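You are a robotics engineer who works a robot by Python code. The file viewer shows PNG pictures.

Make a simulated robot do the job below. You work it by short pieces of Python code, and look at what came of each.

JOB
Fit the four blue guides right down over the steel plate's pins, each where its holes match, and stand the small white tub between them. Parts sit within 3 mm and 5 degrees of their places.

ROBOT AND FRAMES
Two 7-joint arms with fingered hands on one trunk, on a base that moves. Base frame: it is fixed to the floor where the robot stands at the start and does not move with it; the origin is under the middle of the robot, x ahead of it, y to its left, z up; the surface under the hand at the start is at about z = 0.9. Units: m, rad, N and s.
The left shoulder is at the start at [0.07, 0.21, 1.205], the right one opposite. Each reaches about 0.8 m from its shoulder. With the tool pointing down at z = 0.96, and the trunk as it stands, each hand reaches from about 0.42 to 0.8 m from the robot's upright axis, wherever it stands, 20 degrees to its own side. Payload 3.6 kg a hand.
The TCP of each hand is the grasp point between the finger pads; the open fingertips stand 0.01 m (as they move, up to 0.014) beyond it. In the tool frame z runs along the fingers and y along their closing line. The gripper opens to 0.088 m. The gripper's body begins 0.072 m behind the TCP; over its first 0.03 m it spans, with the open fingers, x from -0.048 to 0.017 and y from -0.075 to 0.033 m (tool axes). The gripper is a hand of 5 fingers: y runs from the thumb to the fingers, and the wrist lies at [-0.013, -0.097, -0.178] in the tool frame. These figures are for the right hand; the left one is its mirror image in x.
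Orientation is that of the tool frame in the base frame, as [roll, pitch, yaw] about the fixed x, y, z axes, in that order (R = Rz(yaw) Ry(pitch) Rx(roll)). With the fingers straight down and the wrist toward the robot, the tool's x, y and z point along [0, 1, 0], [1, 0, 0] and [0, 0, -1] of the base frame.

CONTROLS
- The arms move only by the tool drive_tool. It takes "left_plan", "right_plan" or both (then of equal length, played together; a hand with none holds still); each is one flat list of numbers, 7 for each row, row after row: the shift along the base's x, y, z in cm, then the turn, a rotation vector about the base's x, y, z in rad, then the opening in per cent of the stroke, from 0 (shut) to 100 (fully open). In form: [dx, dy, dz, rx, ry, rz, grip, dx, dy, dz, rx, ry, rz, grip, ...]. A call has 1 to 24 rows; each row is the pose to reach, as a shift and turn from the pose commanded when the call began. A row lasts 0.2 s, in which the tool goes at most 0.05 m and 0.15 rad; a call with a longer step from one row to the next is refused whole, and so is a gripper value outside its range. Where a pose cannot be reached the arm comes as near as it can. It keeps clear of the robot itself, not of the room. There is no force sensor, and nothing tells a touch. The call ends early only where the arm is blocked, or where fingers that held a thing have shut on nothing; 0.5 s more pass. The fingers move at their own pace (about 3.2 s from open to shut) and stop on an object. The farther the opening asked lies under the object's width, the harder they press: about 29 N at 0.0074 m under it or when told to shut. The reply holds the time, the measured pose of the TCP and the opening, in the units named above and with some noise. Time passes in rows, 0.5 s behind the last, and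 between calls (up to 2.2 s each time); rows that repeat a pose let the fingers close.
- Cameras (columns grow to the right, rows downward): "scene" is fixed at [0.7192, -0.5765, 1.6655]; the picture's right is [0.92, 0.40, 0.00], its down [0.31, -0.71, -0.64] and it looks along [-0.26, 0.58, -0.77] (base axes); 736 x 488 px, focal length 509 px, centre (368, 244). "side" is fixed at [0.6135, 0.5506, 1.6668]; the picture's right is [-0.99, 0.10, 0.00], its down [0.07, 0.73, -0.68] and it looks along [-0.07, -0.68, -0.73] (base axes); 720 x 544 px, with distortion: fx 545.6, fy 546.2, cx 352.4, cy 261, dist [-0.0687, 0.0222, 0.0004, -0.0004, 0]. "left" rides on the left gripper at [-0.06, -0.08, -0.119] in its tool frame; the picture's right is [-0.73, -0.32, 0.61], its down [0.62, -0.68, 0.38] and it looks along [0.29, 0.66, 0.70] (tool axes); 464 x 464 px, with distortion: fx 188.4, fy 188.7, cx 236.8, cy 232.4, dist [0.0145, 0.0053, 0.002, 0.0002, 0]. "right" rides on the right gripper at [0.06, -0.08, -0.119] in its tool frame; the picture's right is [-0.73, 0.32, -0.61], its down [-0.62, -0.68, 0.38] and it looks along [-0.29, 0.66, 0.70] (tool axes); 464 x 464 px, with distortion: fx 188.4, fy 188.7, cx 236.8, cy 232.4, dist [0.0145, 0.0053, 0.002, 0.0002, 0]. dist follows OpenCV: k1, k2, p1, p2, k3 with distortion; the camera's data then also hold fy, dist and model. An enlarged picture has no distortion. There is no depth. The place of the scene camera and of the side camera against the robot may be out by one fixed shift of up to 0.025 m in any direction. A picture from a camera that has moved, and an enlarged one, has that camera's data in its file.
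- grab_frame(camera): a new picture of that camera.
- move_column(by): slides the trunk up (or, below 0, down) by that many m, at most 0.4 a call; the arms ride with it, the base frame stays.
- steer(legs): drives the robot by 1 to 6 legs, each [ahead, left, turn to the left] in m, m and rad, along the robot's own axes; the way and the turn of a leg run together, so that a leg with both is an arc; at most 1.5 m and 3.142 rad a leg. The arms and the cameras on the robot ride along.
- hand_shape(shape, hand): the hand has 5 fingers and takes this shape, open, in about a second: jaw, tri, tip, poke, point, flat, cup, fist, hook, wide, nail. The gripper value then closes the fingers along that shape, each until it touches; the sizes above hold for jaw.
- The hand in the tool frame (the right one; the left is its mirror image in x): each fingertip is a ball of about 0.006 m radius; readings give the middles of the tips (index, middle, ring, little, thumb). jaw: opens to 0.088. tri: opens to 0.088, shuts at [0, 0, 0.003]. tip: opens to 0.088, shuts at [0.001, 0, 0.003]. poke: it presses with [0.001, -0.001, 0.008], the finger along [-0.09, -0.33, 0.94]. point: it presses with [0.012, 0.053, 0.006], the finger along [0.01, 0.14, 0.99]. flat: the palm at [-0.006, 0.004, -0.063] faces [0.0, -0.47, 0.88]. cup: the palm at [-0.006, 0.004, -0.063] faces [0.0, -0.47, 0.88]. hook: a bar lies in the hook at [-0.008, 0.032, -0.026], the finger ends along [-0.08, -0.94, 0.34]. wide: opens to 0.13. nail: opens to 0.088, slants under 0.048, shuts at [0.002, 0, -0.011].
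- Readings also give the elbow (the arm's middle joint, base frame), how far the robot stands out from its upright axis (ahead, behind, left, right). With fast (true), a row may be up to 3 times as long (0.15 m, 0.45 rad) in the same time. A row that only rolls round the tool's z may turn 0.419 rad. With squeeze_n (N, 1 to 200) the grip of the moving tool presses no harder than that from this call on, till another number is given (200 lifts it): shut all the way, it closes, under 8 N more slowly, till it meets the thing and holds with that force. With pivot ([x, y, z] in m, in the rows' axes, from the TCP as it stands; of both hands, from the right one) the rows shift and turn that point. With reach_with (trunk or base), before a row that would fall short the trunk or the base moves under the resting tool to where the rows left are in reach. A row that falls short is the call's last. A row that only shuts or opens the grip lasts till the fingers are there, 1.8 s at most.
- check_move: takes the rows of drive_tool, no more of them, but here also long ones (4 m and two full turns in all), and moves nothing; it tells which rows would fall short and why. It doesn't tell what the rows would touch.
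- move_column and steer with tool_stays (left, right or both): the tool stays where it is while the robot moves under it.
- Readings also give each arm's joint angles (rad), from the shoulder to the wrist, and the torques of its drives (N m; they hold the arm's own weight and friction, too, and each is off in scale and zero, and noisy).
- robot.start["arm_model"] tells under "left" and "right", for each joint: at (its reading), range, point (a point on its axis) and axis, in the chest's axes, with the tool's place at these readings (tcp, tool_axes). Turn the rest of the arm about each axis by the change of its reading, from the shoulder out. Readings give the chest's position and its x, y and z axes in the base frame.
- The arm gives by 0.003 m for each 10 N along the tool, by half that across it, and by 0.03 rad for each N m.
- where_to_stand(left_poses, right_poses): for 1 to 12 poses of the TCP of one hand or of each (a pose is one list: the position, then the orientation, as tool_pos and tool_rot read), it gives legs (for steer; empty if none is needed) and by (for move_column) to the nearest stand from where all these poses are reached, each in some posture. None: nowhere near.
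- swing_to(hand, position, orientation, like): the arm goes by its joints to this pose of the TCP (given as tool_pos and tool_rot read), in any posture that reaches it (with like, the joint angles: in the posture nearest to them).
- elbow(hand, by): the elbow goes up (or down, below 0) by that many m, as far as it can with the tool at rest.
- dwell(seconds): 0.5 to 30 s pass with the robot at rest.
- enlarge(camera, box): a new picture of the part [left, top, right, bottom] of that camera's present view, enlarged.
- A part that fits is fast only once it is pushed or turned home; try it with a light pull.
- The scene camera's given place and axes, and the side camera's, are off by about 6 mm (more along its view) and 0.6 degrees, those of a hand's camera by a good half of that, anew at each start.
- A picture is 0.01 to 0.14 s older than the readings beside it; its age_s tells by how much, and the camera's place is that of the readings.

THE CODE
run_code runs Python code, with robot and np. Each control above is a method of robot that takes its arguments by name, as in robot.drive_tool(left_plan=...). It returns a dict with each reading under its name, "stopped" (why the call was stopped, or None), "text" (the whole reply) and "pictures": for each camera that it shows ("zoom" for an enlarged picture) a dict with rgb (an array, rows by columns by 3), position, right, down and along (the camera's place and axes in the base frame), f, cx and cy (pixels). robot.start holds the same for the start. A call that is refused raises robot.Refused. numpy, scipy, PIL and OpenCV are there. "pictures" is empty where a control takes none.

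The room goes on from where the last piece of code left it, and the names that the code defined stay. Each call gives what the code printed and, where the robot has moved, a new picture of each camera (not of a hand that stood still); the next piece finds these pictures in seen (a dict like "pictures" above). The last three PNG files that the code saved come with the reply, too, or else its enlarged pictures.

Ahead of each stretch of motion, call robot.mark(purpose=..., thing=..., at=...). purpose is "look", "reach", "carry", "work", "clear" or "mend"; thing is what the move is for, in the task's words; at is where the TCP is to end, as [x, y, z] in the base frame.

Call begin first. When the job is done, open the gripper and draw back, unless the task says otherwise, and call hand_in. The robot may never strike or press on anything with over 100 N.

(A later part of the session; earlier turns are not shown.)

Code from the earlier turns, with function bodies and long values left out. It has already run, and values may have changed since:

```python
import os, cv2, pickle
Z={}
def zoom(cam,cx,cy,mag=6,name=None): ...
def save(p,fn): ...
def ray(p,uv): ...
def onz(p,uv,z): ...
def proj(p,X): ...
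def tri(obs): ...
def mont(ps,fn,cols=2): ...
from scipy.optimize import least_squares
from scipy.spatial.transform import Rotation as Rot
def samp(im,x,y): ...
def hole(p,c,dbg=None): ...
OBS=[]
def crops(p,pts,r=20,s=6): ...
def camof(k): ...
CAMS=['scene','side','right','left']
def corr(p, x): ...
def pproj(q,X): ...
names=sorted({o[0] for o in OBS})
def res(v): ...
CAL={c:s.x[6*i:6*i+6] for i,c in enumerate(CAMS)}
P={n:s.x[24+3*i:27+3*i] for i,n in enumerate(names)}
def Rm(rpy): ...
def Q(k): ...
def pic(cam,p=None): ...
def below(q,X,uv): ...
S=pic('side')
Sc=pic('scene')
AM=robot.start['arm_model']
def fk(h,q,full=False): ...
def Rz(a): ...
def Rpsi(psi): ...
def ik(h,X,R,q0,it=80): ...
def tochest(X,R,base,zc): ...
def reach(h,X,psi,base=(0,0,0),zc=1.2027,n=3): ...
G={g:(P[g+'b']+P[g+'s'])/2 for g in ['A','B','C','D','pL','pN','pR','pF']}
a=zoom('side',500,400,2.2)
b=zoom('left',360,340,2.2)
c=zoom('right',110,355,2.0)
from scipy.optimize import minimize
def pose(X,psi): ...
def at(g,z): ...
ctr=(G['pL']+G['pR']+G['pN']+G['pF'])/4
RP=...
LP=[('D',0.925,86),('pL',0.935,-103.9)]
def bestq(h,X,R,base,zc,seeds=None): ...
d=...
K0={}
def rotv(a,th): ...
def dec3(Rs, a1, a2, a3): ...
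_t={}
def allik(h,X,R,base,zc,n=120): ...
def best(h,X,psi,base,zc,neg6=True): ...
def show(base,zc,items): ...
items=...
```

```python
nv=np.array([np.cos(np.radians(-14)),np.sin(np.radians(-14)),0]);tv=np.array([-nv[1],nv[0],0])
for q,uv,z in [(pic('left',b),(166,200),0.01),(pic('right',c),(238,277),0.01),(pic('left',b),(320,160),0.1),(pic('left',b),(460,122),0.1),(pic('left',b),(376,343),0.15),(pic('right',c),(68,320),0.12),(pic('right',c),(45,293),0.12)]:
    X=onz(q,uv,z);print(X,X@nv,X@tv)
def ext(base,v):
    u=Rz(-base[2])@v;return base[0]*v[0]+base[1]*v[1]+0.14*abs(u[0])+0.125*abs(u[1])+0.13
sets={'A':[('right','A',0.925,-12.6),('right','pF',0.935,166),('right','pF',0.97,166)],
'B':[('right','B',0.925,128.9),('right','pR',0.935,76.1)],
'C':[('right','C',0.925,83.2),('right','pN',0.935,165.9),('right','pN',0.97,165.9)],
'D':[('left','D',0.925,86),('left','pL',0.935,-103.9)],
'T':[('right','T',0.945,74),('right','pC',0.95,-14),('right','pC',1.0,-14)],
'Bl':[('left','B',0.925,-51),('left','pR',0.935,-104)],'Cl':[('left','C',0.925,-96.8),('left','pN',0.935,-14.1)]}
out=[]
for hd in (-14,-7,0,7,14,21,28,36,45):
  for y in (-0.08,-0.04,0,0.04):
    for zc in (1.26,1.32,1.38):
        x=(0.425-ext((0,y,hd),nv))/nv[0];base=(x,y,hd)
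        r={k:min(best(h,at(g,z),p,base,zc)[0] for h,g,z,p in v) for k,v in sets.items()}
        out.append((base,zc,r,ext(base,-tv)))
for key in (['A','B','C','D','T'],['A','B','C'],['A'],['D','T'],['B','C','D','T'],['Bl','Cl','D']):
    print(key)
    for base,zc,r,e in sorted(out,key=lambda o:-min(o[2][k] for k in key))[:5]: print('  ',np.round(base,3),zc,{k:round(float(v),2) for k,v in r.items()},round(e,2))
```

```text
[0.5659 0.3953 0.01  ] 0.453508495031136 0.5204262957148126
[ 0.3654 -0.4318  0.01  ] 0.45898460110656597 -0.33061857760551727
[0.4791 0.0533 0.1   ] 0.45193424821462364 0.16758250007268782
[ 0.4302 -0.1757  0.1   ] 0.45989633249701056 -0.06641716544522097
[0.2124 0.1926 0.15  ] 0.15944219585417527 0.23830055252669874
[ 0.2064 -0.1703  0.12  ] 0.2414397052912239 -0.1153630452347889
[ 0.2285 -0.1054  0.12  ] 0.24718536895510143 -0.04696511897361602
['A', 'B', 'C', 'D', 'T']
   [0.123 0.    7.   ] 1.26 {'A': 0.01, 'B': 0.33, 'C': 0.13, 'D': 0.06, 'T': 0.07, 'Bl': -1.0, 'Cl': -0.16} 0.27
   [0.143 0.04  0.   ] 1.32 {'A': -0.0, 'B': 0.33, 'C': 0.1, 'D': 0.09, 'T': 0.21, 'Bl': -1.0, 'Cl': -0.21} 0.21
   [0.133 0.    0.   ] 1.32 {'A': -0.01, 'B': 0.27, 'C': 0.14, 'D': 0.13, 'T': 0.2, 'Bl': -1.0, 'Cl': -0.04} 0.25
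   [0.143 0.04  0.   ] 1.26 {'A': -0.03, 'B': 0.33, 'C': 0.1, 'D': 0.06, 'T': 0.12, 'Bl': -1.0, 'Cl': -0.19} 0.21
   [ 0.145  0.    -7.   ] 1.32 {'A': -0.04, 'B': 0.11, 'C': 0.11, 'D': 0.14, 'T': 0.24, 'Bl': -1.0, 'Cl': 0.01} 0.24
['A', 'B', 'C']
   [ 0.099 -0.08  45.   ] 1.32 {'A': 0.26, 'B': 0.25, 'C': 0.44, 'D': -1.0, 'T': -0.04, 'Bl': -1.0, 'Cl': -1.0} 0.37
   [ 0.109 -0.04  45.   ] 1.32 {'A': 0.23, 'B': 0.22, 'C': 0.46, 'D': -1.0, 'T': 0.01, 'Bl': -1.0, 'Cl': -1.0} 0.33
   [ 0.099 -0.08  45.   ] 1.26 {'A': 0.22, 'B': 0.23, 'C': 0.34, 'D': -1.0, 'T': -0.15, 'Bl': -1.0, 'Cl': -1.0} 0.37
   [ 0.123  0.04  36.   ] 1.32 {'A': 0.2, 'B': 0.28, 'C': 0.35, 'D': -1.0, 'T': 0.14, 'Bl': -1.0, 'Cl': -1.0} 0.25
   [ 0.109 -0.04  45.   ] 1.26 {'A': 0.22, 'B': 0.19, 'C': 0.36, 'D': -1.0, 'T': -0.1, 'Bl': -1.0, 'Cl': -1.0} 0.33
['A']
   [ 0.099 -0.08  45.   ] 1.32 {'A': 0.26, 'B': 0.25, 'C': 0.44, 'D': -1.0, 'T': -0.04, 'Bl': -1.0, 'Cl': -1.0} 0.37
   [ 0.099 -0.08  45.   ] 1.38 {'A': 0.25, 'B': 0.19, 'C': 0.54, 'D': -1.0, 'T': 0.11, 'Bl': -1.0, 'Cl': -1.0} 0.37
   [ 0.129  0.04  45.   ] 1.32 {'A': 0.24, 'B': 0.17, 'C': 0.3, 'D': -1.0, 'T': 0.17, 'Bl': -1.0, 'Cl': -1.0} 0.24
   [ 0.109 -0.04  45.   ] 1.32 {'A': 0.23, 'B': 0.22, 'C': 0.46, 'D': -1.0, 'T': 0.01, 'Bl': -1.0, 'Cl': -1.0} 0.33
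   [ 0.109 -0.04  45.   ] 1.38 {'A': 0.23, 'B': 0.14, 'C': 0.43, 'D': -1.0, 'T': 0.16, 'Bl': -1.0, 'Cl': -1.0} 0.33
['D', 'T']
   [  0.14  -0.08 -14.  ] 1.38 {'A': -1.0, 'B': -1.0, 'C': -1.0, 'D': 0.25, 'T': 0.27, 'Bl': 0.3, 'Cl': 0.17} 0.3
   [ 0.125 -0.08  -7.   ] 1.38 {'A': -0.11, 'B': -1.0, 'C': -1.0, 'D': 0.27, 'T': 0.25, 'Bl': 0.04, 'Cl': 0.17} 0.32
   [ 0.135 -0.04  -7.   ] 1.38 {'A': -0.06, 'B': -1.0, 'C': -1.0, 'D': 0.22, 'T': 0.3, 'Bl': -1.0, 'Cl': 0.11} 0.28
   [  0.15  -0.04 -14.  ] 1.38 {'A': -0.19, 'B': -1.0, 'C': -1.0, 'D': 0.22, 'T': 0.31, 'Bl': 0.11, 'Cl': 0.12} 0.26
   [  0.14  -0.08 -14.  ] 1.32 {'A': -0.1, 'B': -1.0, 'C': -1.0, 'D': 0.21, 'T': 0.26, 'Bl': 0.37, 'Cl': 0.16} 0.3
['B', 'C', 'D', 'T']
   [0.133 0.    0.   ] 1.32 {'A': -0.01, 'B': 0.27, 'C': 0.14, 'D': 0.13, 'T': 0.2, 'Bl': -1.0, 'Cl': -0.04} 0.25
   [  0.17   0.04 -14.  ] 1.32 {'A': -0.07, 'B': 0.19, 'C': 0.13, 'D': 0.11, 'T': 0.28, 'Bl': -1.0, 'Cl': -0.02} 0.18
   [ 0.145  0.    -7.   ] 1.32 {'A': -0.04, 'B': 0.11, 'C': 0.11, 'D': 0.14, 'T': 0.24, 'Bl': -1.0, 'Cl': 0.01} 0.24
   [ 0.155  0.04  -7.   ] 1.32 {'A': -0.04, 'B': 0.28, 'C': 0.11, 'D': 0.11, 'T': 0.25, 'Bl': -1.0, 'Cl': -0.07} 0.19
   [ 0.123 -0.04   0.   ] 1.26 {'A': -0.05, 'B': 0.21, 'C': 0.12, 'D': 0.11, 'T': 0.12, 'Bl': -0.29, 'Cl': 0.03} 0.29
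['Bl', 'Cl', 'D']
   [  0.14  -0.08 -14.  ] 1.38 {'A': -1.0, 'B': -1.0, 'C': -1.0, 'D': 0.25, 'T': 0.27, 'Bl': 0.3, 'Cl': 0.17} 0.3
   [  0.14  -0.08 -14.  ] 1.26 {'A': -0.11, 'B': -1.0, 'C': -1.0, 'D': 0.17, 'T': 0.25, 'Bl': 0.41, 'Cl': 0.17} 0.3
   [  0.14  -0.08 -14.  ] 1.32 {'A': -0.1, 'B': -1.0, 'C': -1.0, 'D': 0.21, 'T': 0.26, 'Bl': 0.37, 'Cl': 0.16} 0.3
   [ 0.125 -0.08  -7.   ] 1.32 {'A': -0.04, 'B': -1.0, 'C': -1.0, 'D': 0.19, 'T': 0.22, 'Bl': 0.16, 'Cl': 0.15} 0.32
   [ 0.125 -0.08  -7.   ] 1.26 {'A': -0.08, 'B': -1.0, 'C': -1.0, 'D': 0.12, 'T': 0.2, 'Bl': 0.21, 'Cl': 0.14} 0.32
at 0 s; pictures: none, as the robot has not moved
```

```python
itD=[('left','D',0.927,86),('left','D',1.0,86),('left','pL',0.935,-103.9),('left','pL',1.0,-103.9)]
for base,zc in [((0.13,-0.04,-7),1.36),((0.14,-0.04,-14),1.37),((0.13,-0.06,-14),1.38),((0.135,-0.04,-10),1.35)]:
    print(ext(base,nv));show(base,zc,itD)
itR=sets['A']+sets['B']+sets['C']+[('right','T',0.945,74),('right','pC',0.95,166),('right','pC',1.0,166)]
for base,zc in [((0.11,0.0,36),1.35),((0.11,0.0,42),1.35),((0.115,0.02,40),1.36)]:
    print(ext(base,nv));show(base,zc,itR)
base=(0.135,-0.04,-10);zc=1.36
m,qg,el=best('left',at('D',1.02),70,base,zc);q0=np.array(AM['left']['at']);print(qg)
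for s_ in np.linspace(0,1,11):
    X,R,pts,_=fk('left',q0+(qg-q0)*s_,True);print(Rz(base[2])@X+[base[0],base[1],zc],R[:,2],pts[3])
```

```text
0.42000544939529477
(0.13, -0.04, -7) 1.36
   left D 86 m 0.20 [ 1.38  0.37 -2.34  0.84  1.43 -1.22  2.31] [ 0.35  0.3  -0.07]
   left D 86 m 0.14 [ 1.62  0.44 -2.43  1.1   1.5  -1.28  2.36] [ 0.35  0.32 -0.01]
   left pL -103.9 m 0.52 [ 1.03  0.12 -1.57  1.17  1.56 -0.81 -0.82] [ 0.33  0.22 -0.16]
   left pL -103.9 m 0.58 [ 1.2   0.18 -1.65  1.35  1.64 -0.81 -0.67] [ 0.35  0.24 -0.11]
0.41551827750262627
(0.14, -0.04, -14) 1.37
   left D 86 m 0.21 [ 1.41  0.59 -2.34  1.07  1.35 -1.2   2.46] [ 0.33  0.36 -0.06]
   left D 86 m 0.12 [ 1.59 -0.27  2.31  1.29 -2.74 -0.61  1.52] [ 0.37  0.15 -0.01]
   left pL -103.9 m 0.70 [ 1.02  0.3  -1.61  1.34  1.5  -0.71 -0.68] [ 0.32  0.27 -0.16]
   left pL -103.9 m 0.74 [ 1.29  0.34 -1.81  1.51  1.64 -0.64 -0.53] [ 0.35  0.29 -0.09]
0.4106537581518596
(0.13, -0.06, -14) 1.38
   left D 86 m 0.24 [ 1.3  -0.16  2.18  0.96 -2.61 -0.67  1.57] [ 0.36  0.19 -0.1 ]
   left D 86 m 0.17 [ 1.52 -0.23  2.23  1.21 -2.63 -0.63  1.45] [ 0.37  0.16 -0.03]
   left pL -103.9 m 0.74 [ 1.05  0.34 -1.68  1.33  1.6  -0.66 -0.76] [ 0.33  0.28 -0.15]
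   left pL -103.9 m 0.76 [ 1.25  0.39 -1.78  1.51  1.65 -0.66 -0.61] [ 0.35  0.3  -0.1 ]
0.41904532512563736
(0.135, -0.04, -10) 1.35
   left D 86 m 0.18 [ 1.44  0.49 -2.34  1.01  1.39 -1.23  2.4 ] [ 0.34  0.34 -0.06]
   left D 86 m 0.12 [ 1.68  0.55 -2.45  1.22  1.47 -1.29  2.41] [0.34 0.35 0.01]
   left pL -103.9 m 0.62 [ 1.05  0.22 -1.59  1.29  1.53 -0.78 -0.72] [ 0.33  0.25 -0.15]
   left pL -103.9 m 0.66 [ 1.27  0.26 -1.72  1.45  1.65 -0.74 -0.58] [ 0.36  0.26 -0.09]
0.42247835063634737
(0.11, 0.0, 36) 1.35
   right A -12.6 m 0.78 [ 0.26  1.67 -1.29  1.73  0.16 -0.54  2.16] [ 0.08 -0.52  0.  ]
   right pF 166 m 0.16 [ 1.52  0.56  2.41  1.32 -2.31 -1.24  2.5 ] [ 0.32 -0.39 -0.03]
   right pF 166 m 0.19 [ 1.67  0.57  2.37  1.41 -2.42 -1.22  2.51] [ 0.32 -0.39  0.  ]
   right B 128.9 m 0.56 [ 1.2   1.01 -1.86  1.39  2.29 -0.86 -1.71] [ 0.24 -0.46 -0.07]
   right pR 76.1 m 0.21 [ 1.84  2.34 -2.35  1.55  2.14 -1.   -1.8 ] [-0.12 -0.44 -0.07]
   right C 83.2 m 0.91 [ 1.07  0.79 -1.65  1.53  1.19 -0.49  0.03] [ 0.27 -0.41 -0.11]
   right pN 165.9 m 0.43 [ 0.16  1.71 -1.22  1.82  2.12 -0.98 -2.57] [ 0.08 -0.52  0.02]
   right pN 165.9 m 0.41 [ 0.2   1.81 -1.22  1.91  2.16 -1.   -2.57] [ 0.07 -0.51  0.05]
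   right T 74 m 0.44 [-0.71  1.1   0.15  2.07  1.2  -0.64 -0.43] [ 0.   -0.49 -0.12]
   right pC 166 m 0.30 [-0.25  1.72 -0.74  1.64  2.24 -1.11 -2.68] [ 0.09 -0.52  0.02]
   right pC 166 m 0.29 [ 1.79  0.46  2.28  1.74 -2.35 -1.11  2.35] [ 0.33 -0.37  0.04]
0.4186492329456444
(0.11, 0.0, 42) 1.35
   right A -12.6 m 0.65 [ 0.66  1.75 -1.8   1.74  0.02 -0.51  2.35] [ 0.05 -0.52  0.02]
   right pF 166 m 0.17 [ 1.48  0.68  2.39  1.34 -2.27 -1.25  2.43] [ 0.29 -0.42 -0.04]
   right pF 166 m 0.22 [ 1.68  0.72  2.35  1.43 -2.43 -1.2   2.47] [ 0.29 -0.43  0.  ]
   right B 128.9 m 0.57 [ 1.14  1.17 -1.83  1.47  2.29 -0.82 -1.72] [ 0.2  -0.48 -0.07]
   right pR 76.1 m 0.19 [ 1.68  2.38 -2.37  1.5   2.36 -0.93 -1.96] [-0.14 -0.44 -0.04]
   right C 83.2 m 0.89 [ 1.    0.94 -1.6   1.62  1.11 -0.47  0.11] [ 0.24 -0.44 -0.11]
   right pN 165.9 m 0.40 [ 1.02  1.82 -2.07  1.83  2.05 -1.01 -2.58] [ 0.02 -0.51  0.01]
   right pN 165.9 m 0.40 [ 0.69  1.89 -1.75  1.92  2.13 -1.01 -2.6 ] [ 0.02 -0.51  0.05]
   right T 74 m 0.41 [-0.68  1.85 -0.5   2.1  -1.16 -0.28  2.43] [ 0.13 -0.51  0.04]
   right pC 166 m 0.29 [ 0.67  1.76 -1.69  1.65  2.21 -1.11 -2.72] [ 0.05 -0.52  0.02]
   right pC 166 m 0.33 [ 1.81  0.61  2.24  1.76 -2.37 -1.09  2.3 ] [ 0.3  -0.41  0.04]
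0.42016263022756095
(0.115, 0.02, 40) 1.36
   right A -12.6 m 0.62 [ 0.66  1.71 -1.81  1.69 -0.04 -0.48  2.39] [ 0.05 -0.52  0.01]
   right pF 166 m 0.15 [ 1.44  0.69  2.41  1.28 -2.27 -1.25  2.43] [ 0.29 -0.42 -0.05]
   right pF 166 m 0.19 [ 1.63  0.72  2.38  1.38 -2.43 -1.2   2.47] [ 0.29 -0.43 -0.01]
   right B 128.9 m 0.58 [ 1.11  1.16 -1.81  1.46  2.29 -0.82 -1.75] [ 0.2  -0.48 -0.07]
   right pR 76.1 m 0.19 [ 1.79  2.38 -2.38  1.42  2.27 -1.01 -1.96] [-0.13 -0.44 -0.07]
   right C 83.2 m 0.89 [ 1.03  0.93 -1.68  1.63  1.1  -0.42  0.12] [ 0.24 -0.44 -0.11]
   right pN 165.9 m 0.37 [ 1.06  1.79 -2.13  1.78  2.05 -1.02 -2.63] [ 0.02 -0.52  0.01]
   right pN 165.9 m 0.37 [ 0.82  1.87 -1.85  1.87  2.08 -1.05 -2.62] [ 0.02 -0.51  0.04]
   right T 74 m 0.45 [-0.68  1.8  -0.49  2.07 -1.25 -0.24  2.46] [ 0.12 -0.51  0.03]
   right pC 166 m 0.26 [ 0.88  1.73 -1.87  1.6   2.16 -1.15 -2.73] [ 0.05 -0.52  0.01]
   right pC 166 m 0.31 [ 1.76  0.62  2.26  1.71 -2.37 -1.08  2.29] [ 0.3  -0.41  0.03]
[ 1.7105  0.6654 -2.3849  1.3991  1.2392 -1.2461  2.2919]
[0.5987 0.0688 1.3555] [ 0.0032 -0.0001 -1.    ] [0.1466 0.4153 0.2164]
[0.6366 0.1668 1.3604] [ 0.0691 -0.1723 -0.9826] [0.1049 0.4553 0.1835]
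[0.6528 0.2502 1.3317] [ 0.1411 -0.3386 -0.9303] [0.0776 0.4866 0.1364]
[0.6588 0.3012 1.2732] [ 0.1925 -0.4816 -0.855 ] [0.0689 0.5074 0.0819]
[0.6625 0.3121 1.1984] [ 0.2039 -0.5928 -0.7791] [0.0801 0.5169 0.028 ]
[0.6657 0.2881 1.1234] [ 0.1681 -0.6658 -0.7269] [ 0.1092  0.5151 -0.0175]
[0.6674 0.2452 1.0597] [ 0.0923 -0.6901 -0.7178] [ 0.1515  0.5028 -0.0481]
[0.6689 0.2044 1.0124] [-0.0011 -0.6482 -0.7615] [ 0.2005  0.4817 -0.0601]
[0.6772 0.184  0.9845] [-0.0744 -0.5214 -0.8501] [ 0.2494  0.4536 -0.0523]
[0.7027 0.1934 0.9825] [-0.0839 -0.3007 -0.95  ] [ 0.2915  0.4205 -0.0261]
[0.7507 0.2305 1.02  ] [-0.  0. -1.] [0.3218 0.384  0.0152]
at 0 s; pictures: none, as the robot has not moved
```

```python
robot.mark(purpose='reach',thing='blue guide (58 mm holes)',at=[float(v) for v in at('D',0.927)])
r=robot.move_column(by=0.17);print(r['stopped'])
r=robot.steer(legs=[[0.14,-0.035,-0.244]]);print(r['stopped'])
r=robot.hand_shape(shape='tri',hand='left');print(r['text'])
```

```text
None
None
time: 5.9
left_tool_pos: [0.6115, 0.0229, 1.3686]
left_tool_rot: [-3.139, -0.001, 1.327]
left_gripper_width: 0.0862
left_shape: tri
left_fingertips: [[-0.0071, 0.0491, 0.0021], [0.0071, 0.0504, 0.0035], [0.0215, -0.0064, -0.0437], [0.0312, -0.0072, -0.046], [0.0009, -0.0491, 0.0008]]
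left_joint angles: [-0.25, 2.354, 0.665, 2.201, 1.756, -1.005, 1.147]
left_joint torques: [7.61, 3.34, 4.09, -3.67, -0.32, 0.15, 0.01]
left_elbow: [0.3793, 0.3122, 1.591]
right_tool_pos: [0.5345, -0.3611, 1.4092]
right_tool_rot: [-3.139, 0.0, 1.325]
right_gripper_width: 0.0878
right_shape: jaw
right_fingertips: [[0.005, 0.0486, 0.0017], [-0.0092, 0.0496, 0.0025], [-0.0239, 0.0498, -0.0004], [-0.0356, 0.0478, -0.0161], [0.0001, -0.0503, 0.0017]]
right_joint angles: [-0.25, 2.346, 0.707, 2.046, 1.859, -1.082, 0.977]
right_joint torques: [7.57, 5.35, 4.05, -3.74, -0.37, 0.21, -0.02]
right_elbow: [0.1807, -0.4924, 1.5902]
trunk travel left (down, up): [-0.91, 0.03]
robot x, y, heading: [0.1379, -0.0515, -0.243]
stands out: [0.525, 0.267, 0.49, 0.493]
chest position: [0.1389, -0.053, 1.375]
chest axes: [[0.9702, -0.2422, -0.0021], [0.2422, 0.9702, 0.0001], [0.0021, -0.0006, 1.0]]
at 6 s; pictures: scene, right, left, side
```

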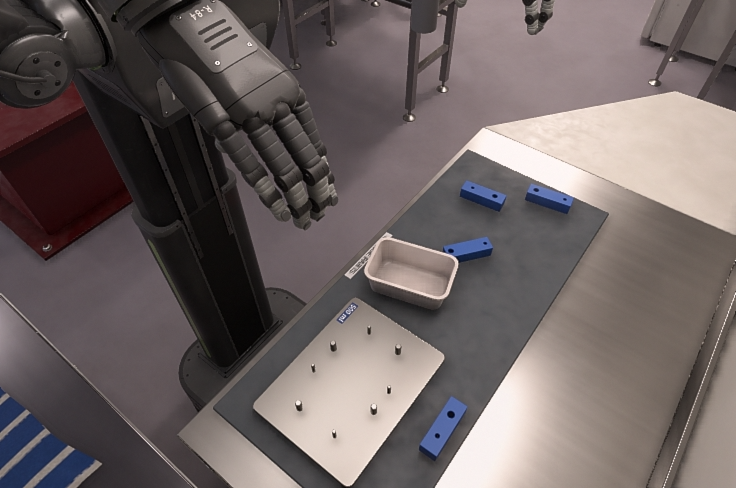

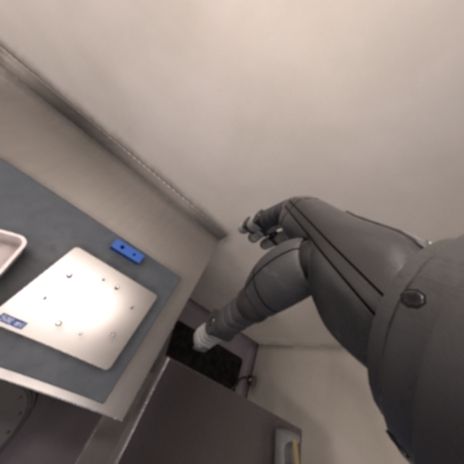

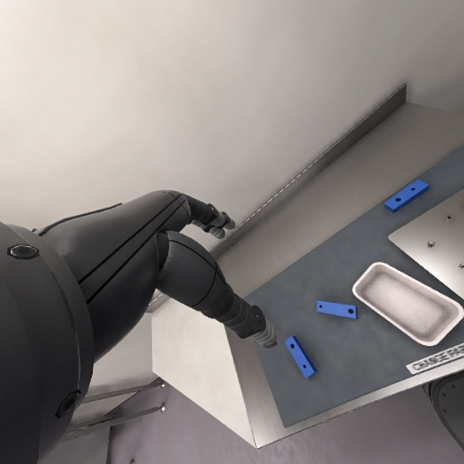

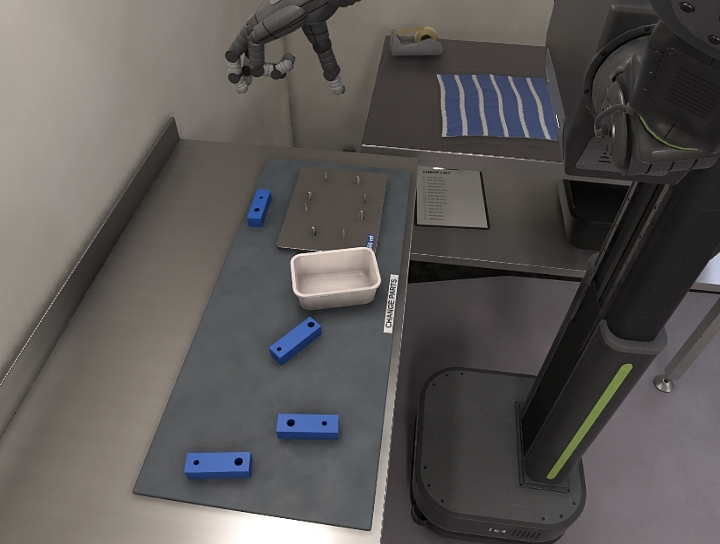

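```python
VIEW={k:0 for k in Z}
def addview(cam,vid,gs,p0):
    q=pic(cam,p0);pre=cam[0];ims=[]
    for g in gs:
        uv=proj(q,G[g])[0]
        k='%s_%s%d'%(pre,g,vid)
        d=(G[g]-q['position'])@q['along'];L=np.linalg.norm(np.diff(proj(q,[P[g+'b'],P[g+'s']]),axis=0))
        zoom(cam,uv[0],uv[1],min(6,464/(L*1.8)),k);VIEW[k]=vid;qq=Q(k);im=np.array(Z[k]['rgb']).astype(np.uint8)
        for e in 'bs':
            c=pproj(qq,P[g+e])[0]
            try:
                u,ax=hole(Z[k],c)
                ok=np.linalg.norm(u-c)<12 and max(ax)<70
                print(k,e,(u-c).round(1),np.round(ax),ok)
                if ok: OBS.append((g+e,k,u));cv2.drawMarker(im,(int(u[0]),int(u[1])),(255,0,0),0,8)
            except Exception as ex: print(k,e,'fail')
        ims.append(im)
    return ims
ims=addview('left',1,'ABC',seen['left'])+addview('right',1,'A',seen['right'])
mont(ims,'a.png',4)
BASE=(0.1379-0.002,-0.0525,np.degrees(-0.244));ZC=1.374
for z,psi in [(1.03,70),(1.04,80),(1.0,86)]:
    m,qg,el=best('left',at('D',z),psi,BASE,ZC);print(m,qg)
    print([round(fk('left',q0+(qg-q0)*s_)[0][2]+ZC,3) for s_ in np.linspace(0,1,11)])
def rows_to(cur,Rc,wps):
    out=[]
    for X,R,g in wps:
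        out+=list((np.array(X)-cur)*100)+list(Rot.from_matrix(R@Rc.T).as_rotvec())+[g]
    return [float(v) for v in out]
cur=np.array(r['left_tool_pos']);Rc=Rm(r['left_tool_rot'])
print(robot.check_move(left_plan=rows_to(cur,Rc,[(at('D',1.0),Rpsi(86),70),(at('D',0.927),Rpsi(86),70)]))['text'])
```

```text
l_A1 b [1.6 6.9] [23. 35.] True
l_A1 s [1.6 7. ] [15. 24.] True
l_B1 b [1.4 6.6] [29. 35.] True
l_B1 s [1.1 6. ] [17. 19.] True
l_C1 b [1.  5.9] [24. 31.] True
l_C1 s [0.9 6.4] [17. 22.] True
r_A1 b [-4.1  0.7] [22. 27.] True
r_A1 s [-3.9  0.8] [14. 16.] True
0.1553707468154364 [ 1.7139  0.8191 -2.3778  1.4685  1.1697 -1.2583  2.3025]
[np.float64(1.37), np.float64(1.375), np.float64(1.349), np.float64(1.296), np.float64(1.225), np.float64(1.151), np.float64(1.087), np.float64(1.037), np.float64(1.007), np.float64(1.001), np.float64(1.03)]
0.11774073419766268 [ 1.6837 -0.2837  2.2999  1.4027 -2.6678 -0.5259  1.3018]
[np.float64(1.37), np.float64(1.571), np.float64(1.762), np.float64(1.841), np.float64(1.761), np.float64(1.559), np.float64(1.322), np.float64(1.13), np.float64(1.022), np.float64(0.999), np.float64(1.04)]
0.14321816285123878 [ 1.6272  0.6831 -2.4204  1.259   1.3867 -1.2705  2.4434]
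[np.float64(1.37), np.float64(1.373), np.float64(1.341), np.float64(1.279), np.float64(1.198), np.float64(1.116), np.float64(1.045), np.float64(0.992), np.float64(0.961), np.float64(0.959), np.float64(1.0)]
left hand would fall short: row 1, 2 (row 1: joint 1, 2 at its end (1 is at the shoulder); short by 0.064 m and 0.244 rad; another posture of the arm reaches the last pose; with reach_with the robot looks for a place from which the rows are in reach)
left fingertips at the last pose, as now bent (base frame): [[0.762, 0.279, 0.925], [0.748, 0.281, 0.924], [0.73, 0.226, 0.97], [0.72, 0.226, 0.973], [0.748, 0.181, 0.926]]
at 6 s; pictures: scene, side, a.png
```

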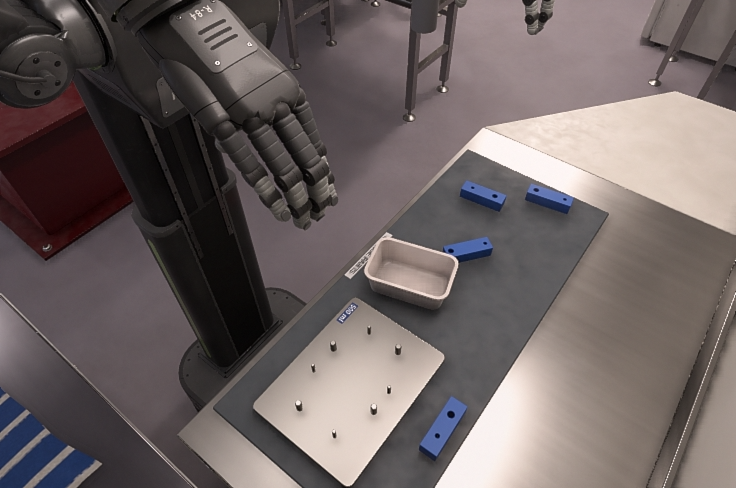

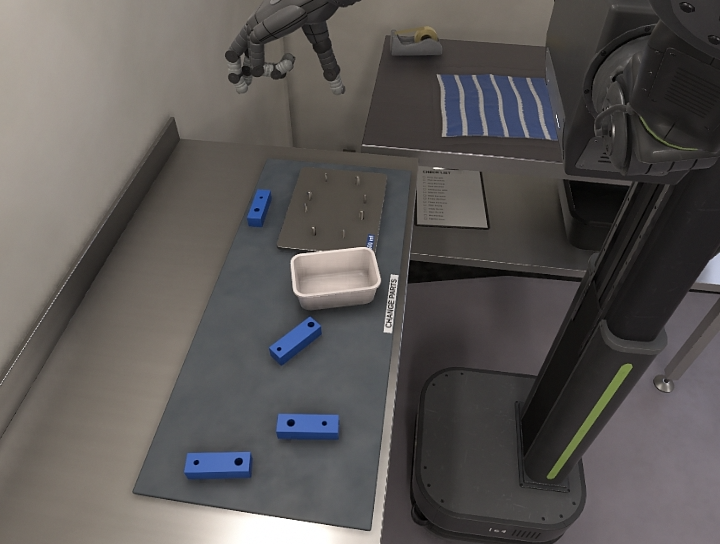

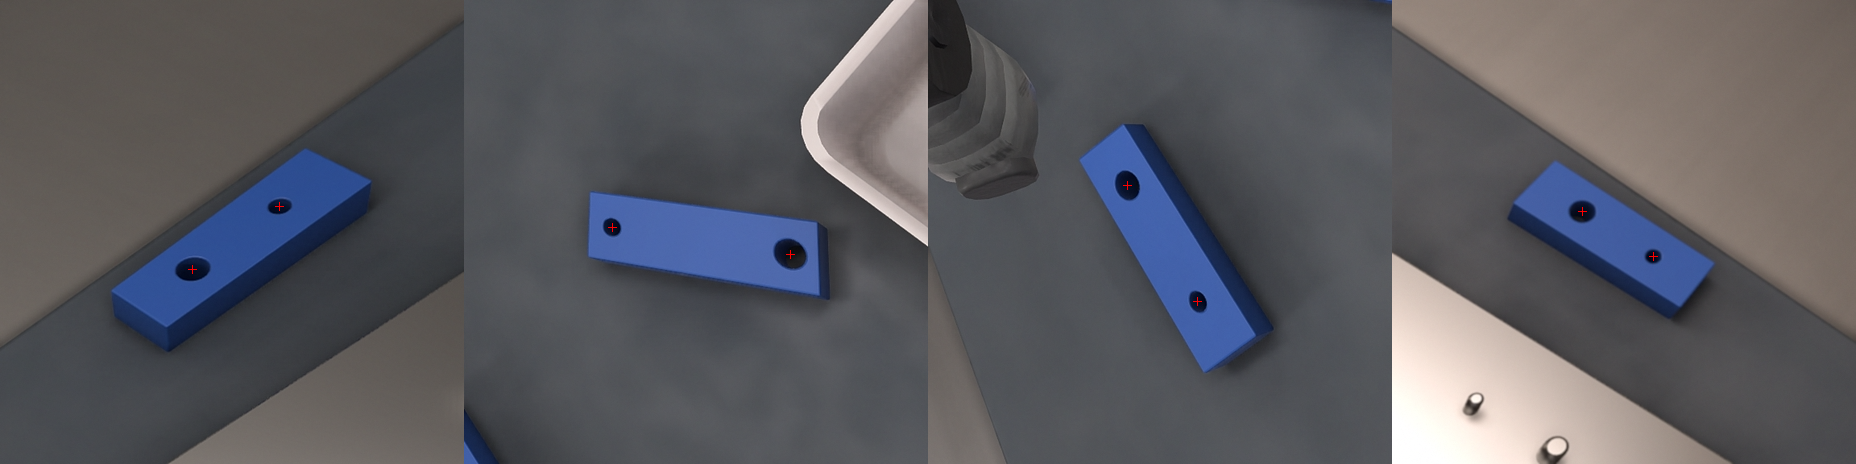

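```python
m,qg,el=best('left',at('D',1.035),68,BASE,ZC);print(m,qg)
ps=pose(at('D',1.035),68)
r=robot.swing_to(hand='left',position=ps[:3],orientation=ps[3:],like=[float(v) for v in qg]);print(r['text'])
```

```text
0.1652625741444127 [ 1.7369  0.8308 -2.3909  1.4935  1.1558 -1.2485  2.283 ]
time: 10.6
left_tool_pos: [0.7542, 0.2301, 1.0349]
left_tool_rot: [-3.139, -0.002, 2.757]
left_gripper_width: 0.0862
left_shape: tri
left_fingertips: [[-0.0071, 0.0491, 0.0021], [0.0071, 0.0504, 0.0035], [0.021, -0.0059, -0.0468], [0.0294, -0.0074, -0.0509], [0.0009, -0.0491, 0.0008]]
left_joint angles: [1.721, 0.853, -2.349, 1.506, 1.133, -1.274, 2.274]
left_joint torques: [13.1, -2.26, 5.0, -1.02, -0.32, -0.38, 0.05]
left_elbow: [0.5213, 0.2932, 1.3881]
right_tool_pos: [0.5349, -0.3601, 1.4098]
right_tool_rot: [-3.139, 0.0, 1.325]
right_gripper_width: 0.0878
right_shape: jaw
right_fingertips: [[0.005, 0.0486, 0.0017], [-0.0092, 0.0496, 0.0025], [-0.0239, 0.0498, -0.0004], [-0.0356, 0.0478, -0.0161], [0.0001, -0.0503, 0.0017]]
right_joint angles: [-0.246, 2.344, 0.71, 2.049, 1.857, -1.086, 0.979]
right_joint torques: [7.23, 6.04, 4.0, -4.09, -0.37, 0.27, -0.03]
right_elbow: [0.1772, -0.4921, 1.5906]
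trunk travel left (down, up): [-0.91, 0.03]
robot x, y, heading: [0.1379, -0.0515, -0.243]
stands out: [0.596, 0.267, 0.504, 0.493]
chest position: [0.1405, -0.0533, 1.3741]
chest axes: [[0.9702, -0.2422, -0.0025], [0.2422, 0.9702, -0.0003], [0.0025, -0.0003, 1.0]]
at 11 s; pictures: scene, left, side
```

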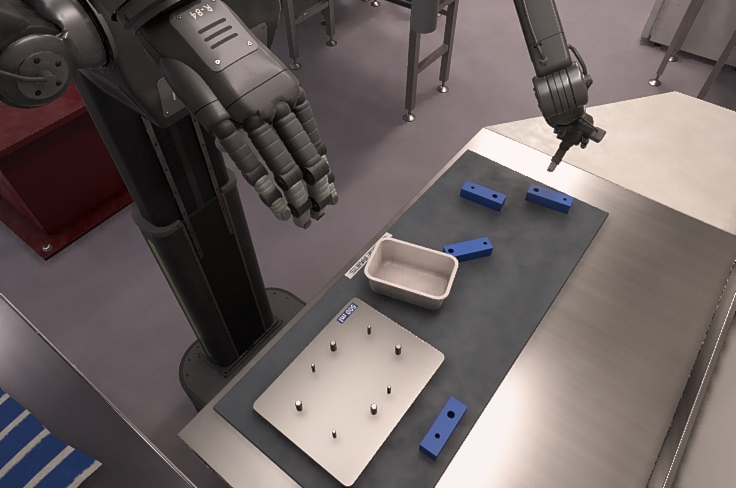

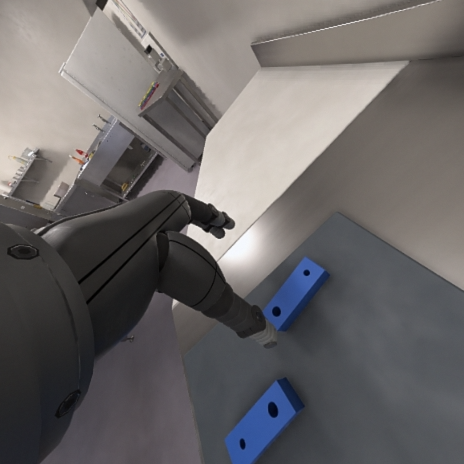

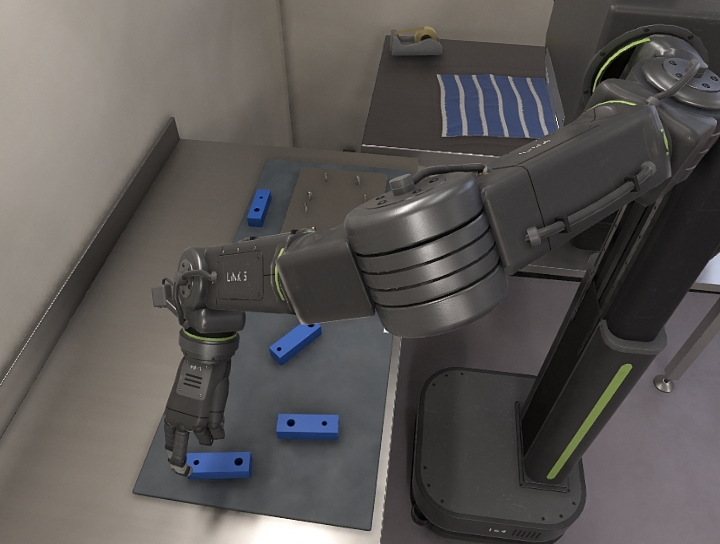

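```python
ims=addview('left',2,'DC',seen['left']);mont(ims,'a.png',2)
# fingertip observations in the fixed cameras (start pose): thumb ball centres
st=robot.start
def tips(rd,h): return np.array(rd[h+'_tool_pos'])+np.array(rd[h+'_fingertips'])@Rm(rd[h+'_tool_rot']).T
KN=[(tips(st,'right')[4],'sc_rh',(172,233),0.001),(tips(st,'left')[4],'sc_lh',(215,221),0.001),(tips(st,'right')[4],'si_rh',(522,370),0.001),(tips(st,'left')[4],'si_lh',(584,291),0.001),
(tips(st,'left')[0],'sc_lh',(480,289),0.001),(tips(st,'right')[0],'si_rh',(205,398),0.001)]
SP={'A':.038,'pF':.038,'C':.048,'pN':.048,'D':.058,'pL':.058,'B':.068,'pR':.068}
def BA(verbose=True):
    global CAL,P
    vids=sorted({(camof(k),VIEW[k]) for _,k,_ in OBS if camof(k) in('left','right')})
    ks={o[1] for o in OBS}|{o[1] for o in KN};nP=len(names)
    def res(v):
        C={c:v[6*i:6*i+6] for i,c in enumerate(CAMS)}
        Pp={n:v[24+3*i:27+3*i] for i,n in enumerate(names)}
        E={w:v[24+3*nP+6*i:30+3*nP+6*i] for i,w in enumerate(vids)}
        Qs={k:corr(Z[k],C[camof(k)]+E.get((camof(k),VIEW.get(k,0)),0)) for k in ks}
        r=[]
        for n,k,uv in OBS: r+=list((pproj(Qs[k],Pp[n])[0]-uv)/0.4)
        for X,k,uv,sd in KN:
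            q=Qs[k];r+=list((pproj(q,X)[0]-uv)*((X-q['position'])@q['along'])/q['f']/sd)
        for c in CAMS:
            if c in('scene','side'): r+=list(C[c][:3]/0.015)+list(C[c][3:]/0.01)
            else: r+=list(C[c][:3]/0.0025)+list(C[c][3:]/0.004)
        for e in E.values(): r+=list(e[:3]/0.0005)+list(e[3:]/0.0015)
        zs=[Pp[n][2] for n in names if n[0]!='p']; r+=list((zs-np.mean(zs))/0.0001)
        return np.array(r)
    v0=np.r_[np.concatenate([CAL[c] for c in CAMS]),np.concatenate([P[n] for n in names]),np.zeros(6*len(vids))]
    s=least_squares(res,v0,x_scale=0.001)
    CAL={c:s.x[6*i:6*i+6] for i,c in enumerate(CAMS)};P={n:s.x[24+3*i:27+3*i] for i,n in enumerate(names)}
    print('cost',s.cost,len(s.fun));print(s.x[:24].reshape(4,6));print(vids);print(s.x[24+3*nP:].reshape(-1,6))
    for g in SP:
        d=P[g+'b']-P[g+'s'];G[g]=(P[g+'b']+P[g+'s'])/2;ANG[g]=np.degrees(np.arctan2(d[1],d[0]))
        print(g,G[g],'len %.2f ang %.2f'%(1000*np.linalg.norm(d),ANG[g]))
    G['pC']=(G['pL']+G['pR']+G['pN']+G['pF'])/4
ANG={}
BA()
cur=np.array(r['left_tool_pos']);Rc=Rm(r['left_tool_rot'])
w=[(at('D',0.97),Rpsi(86),70),(at('D',0.927),Rpsi(86),70),(at('D',0.97),Rpsi(86),70)]
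for s_ in np.linspace(0.1,1,10):
    X=at('D',1.02)*(1-s_)+at('pL',1.02)*s_;w.append((X,Rpsi(86-190*s_),70))
w.append((at('pL',0.935),Rpsi(-104),70))
print(robot.check_move(left_plan=rows_to(cur,Rc,w))['text'])
```

```text
l_D2 b [-3.9 11.1] [47. 55.] True
l_D2 s [-3.1  9.8] [33. 34.] True
l_C2 b [-6.3 12.8] [58. 77.] False
l_C2 s [-7. 18.] [33. 58.] False
cost 11.04625454329265 198
[[-0.0119  0.0075  0.001   0.0028 -0.0007  0.0059]
 [ 0.013   0.003   0.0114 -0.0037  0.0008  0.0028]
 [ 0.0011 -0.0027 -0.0005  0.0024 -0.0012  0.0027]
 [ 0.0007  0.0002  0.0006  0.0047  0.0029 -0.0042]]
[('left', 0), ('left', 1), ('left', 2), ('right', 0), ('right', 1)]
[[-0.      0.0002  0.0002 -0.0002  0.0002  0.0001]
 [-0.0001 -0.0002 -0.0001  0.0009 -0.0003 -0.0009]
 [ 0.0002  0.0001 -0.0001 -0.0001  0.0005  0.0002]
 [ 0.     -0.0001 -0.      0.0003 -0.0004  0.0003]
 [ 0.     -0.      0.      0.      0.0002  0.    ]]
A [ 0.7018 -0.3003  0.932 ] len 37.95 ang 77.35
pF [ 0.6043 -0.2998  0.9404] len 37.97 ang -104.04
C [0.6274 0.1837 0.9321] len 47.93 ang -6.89
pN [ 0.4938 -0.2721  0.9404] len 48.02 ang 75.88
D [0.7528 0.2291 0.9321] len 57.95 ang 175.98
pL [ 0.5689 -0.2064  0.9404] len 58.02 ang -13.95
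B [0.6396 0.0318 0.932 ] len 67.94 ang -141.15
pR [ 0.5292 -0.3655  0.9404] len 67.94 ang 166.01
every row is in reach
left fingertips at the last pose, as now bent (base frame): [[0.55, -0.252, 0.933], [0.563, -0.256, 0.932], [0.59, -0.205, 0.981], [0.599, -0.206, 0.986], [0.581, -0.158, 0.934]]
at 11 s; pictures: scene, side, a.png
```

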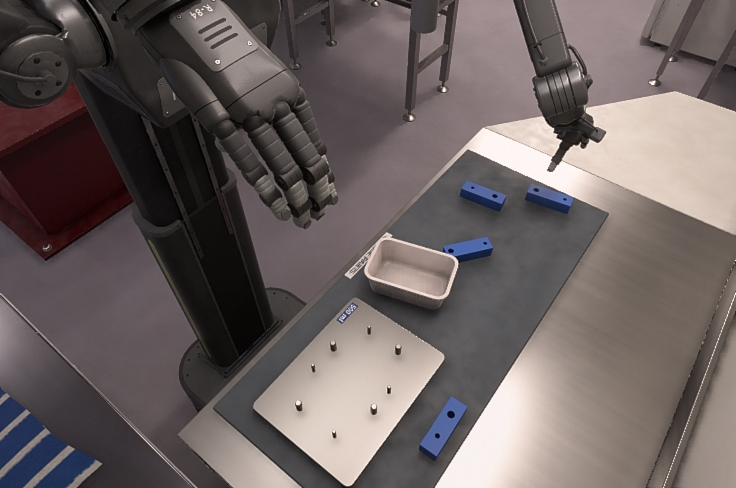

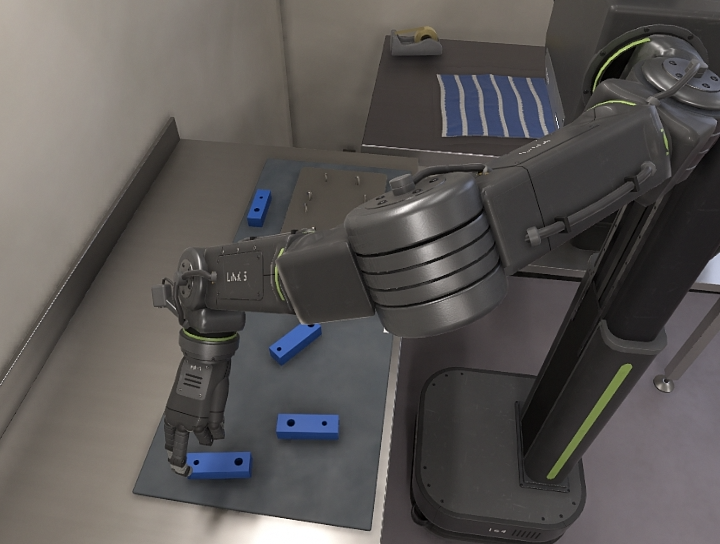

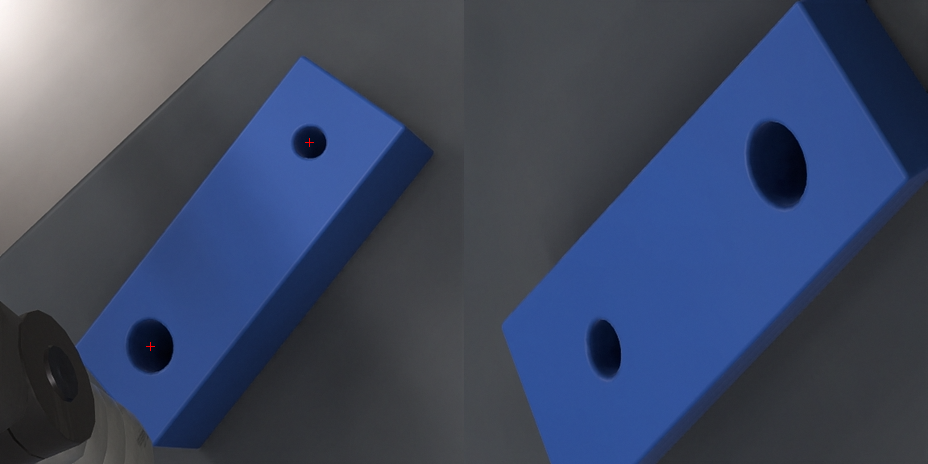

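```python
CMD={'left':[np.array(ps[:3]),Rpsi(68),100]}
LAST={}
def drive(h,wps,**kw):
    global r
    for i in range(0,len(wps),24):
        ch=wps[i:i+24]
        r=robot.drive_tool(**{h+'_plan':rows_to(CMD[h][0],CMD[h][1],ch)},**kw)
        CMD[h]=[np.array(ch[-1][0],float),ch[-1][1],ch[-1][2]]
        X=np.array(r[h+'_tool_pos']);R=Rm(r[h+'_tool_rot'])
        e=X-CMD[h][0];er=Rot.from_matrix(R@CMD[h][1].T).as_rotvec()
        print('t',r['time'],'stopped',r['stopped'],'pos',X,'err mm',(e*1000).round(1),'rot',er,'w',r[h+'_gripper_width'],'\n  q',r[h+'_joint angles'],'tq',r[h+'_joint torques'])
        if r['stopped'] or np.linalg.norm(e)>0.012:
            print(r['text']);return False
    return True
def seg(a,b,n,ease=True):
    X0,R0_,g0=a;X1,R1,g1=b;rv=Rot.from_matrix(R1@R0_.T).as_rotvec();out=[]
    for i in range(1,n+1):
        s=i/n
        if ease: s=0.5*s+0.5*(3*s*s-2*s**3)
        out.append((np.array(X0)*(1-s)+np.array(X1)*s,Rot.from_rotvec(rv*s).as_matrix()@R0_,g0*(1-s)+g1*s))
    return out
psiD=ANG['D']-90
w=seg(CMD['left'],(at('D',0.965),Rpsi(psiD),60),5);w+=seg(w[-1],(at('D',0.927),Rpsi(psiD),52),4)
if drive('left',w):
    print(r['left_fingertips'])
    drive('left',[(CMD['left'][0],CMD['left'][1],0)]);print(r['left_fingertips'])
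```

```text
t 12.9 stopped None pos [0.7517 0.2291 0.9271] err mm [-1.1 -0.   0.1] rot [0.0017 0.0019 0.0036] w 0.0453 
  q [1.379, 0.632, -2.272, 1.066, 1.295, -1.223, 2.436] tq [13.46, -0.04, 3.19, -1.7, -0.33, -0.28, 0.07]
[[-0.0065, 0.0288, 0.0032], [0.0067, 0.0292, 0.0023], [0.021, -0.0059, -0.0468], [0.0311, -0.0072, -0.052], [-0.0001, -0.0289, 0.0018]]
t 15.6 stopped None pos [0.7519 0.229  0.9271] err mm [-0.9 -0.1  0.1] rot [0.0017 0.0019 0.0036] w 0.0 
  q [1.379, 0.632, -2.272, 1.066, 1.295, -1.223, 2.438] tq [13.78, 0.52, 3.08, -1.48, -0.25, -0.34, 0.0]
[[-0.0085, 0.0008, 0.0029], [0.0083, 0.0, 0.0016], [0.021, -0.006, -0.0465], [0.0311, -0.0073, -0.0529], [0.0005, -0.0027, 0.0019]]
at 16 s; pictures: scene, left, side
```

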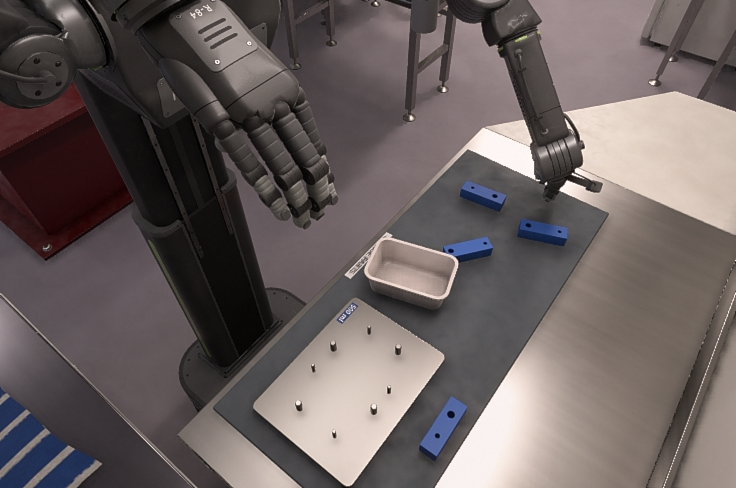

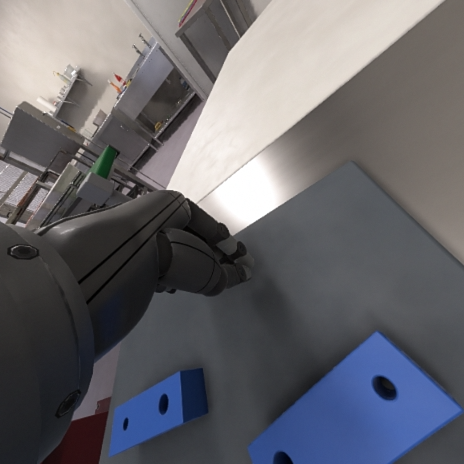

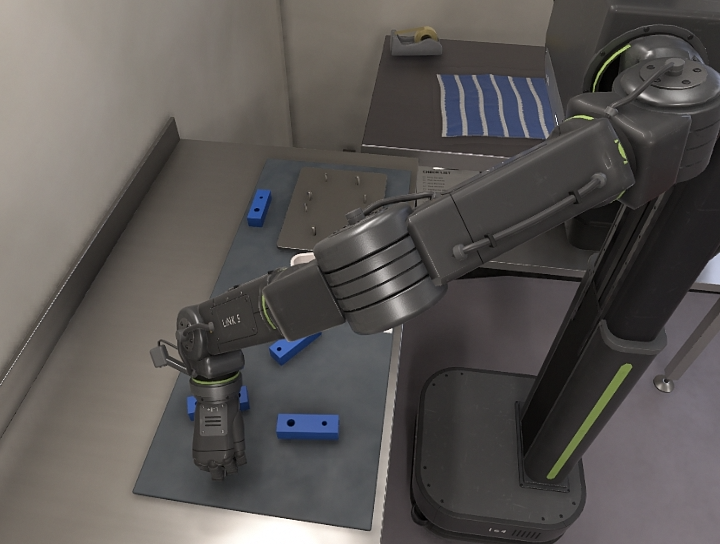

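```python
zoom('scene',543,232,6,'sc_D2');zoom('left',375,385,3,'l_D3');zoom('left',220,250,3.5,'l_f');zoom('side',220,450,5,'si_f')
mont([Z['sc_D2'],Z['sc_D'],Z['l_D3'],Z['l_f']],'a.png')
save(Z['si_f'],'b.png')
```

```text
at 16 s; pictures: a.png, b.png
```

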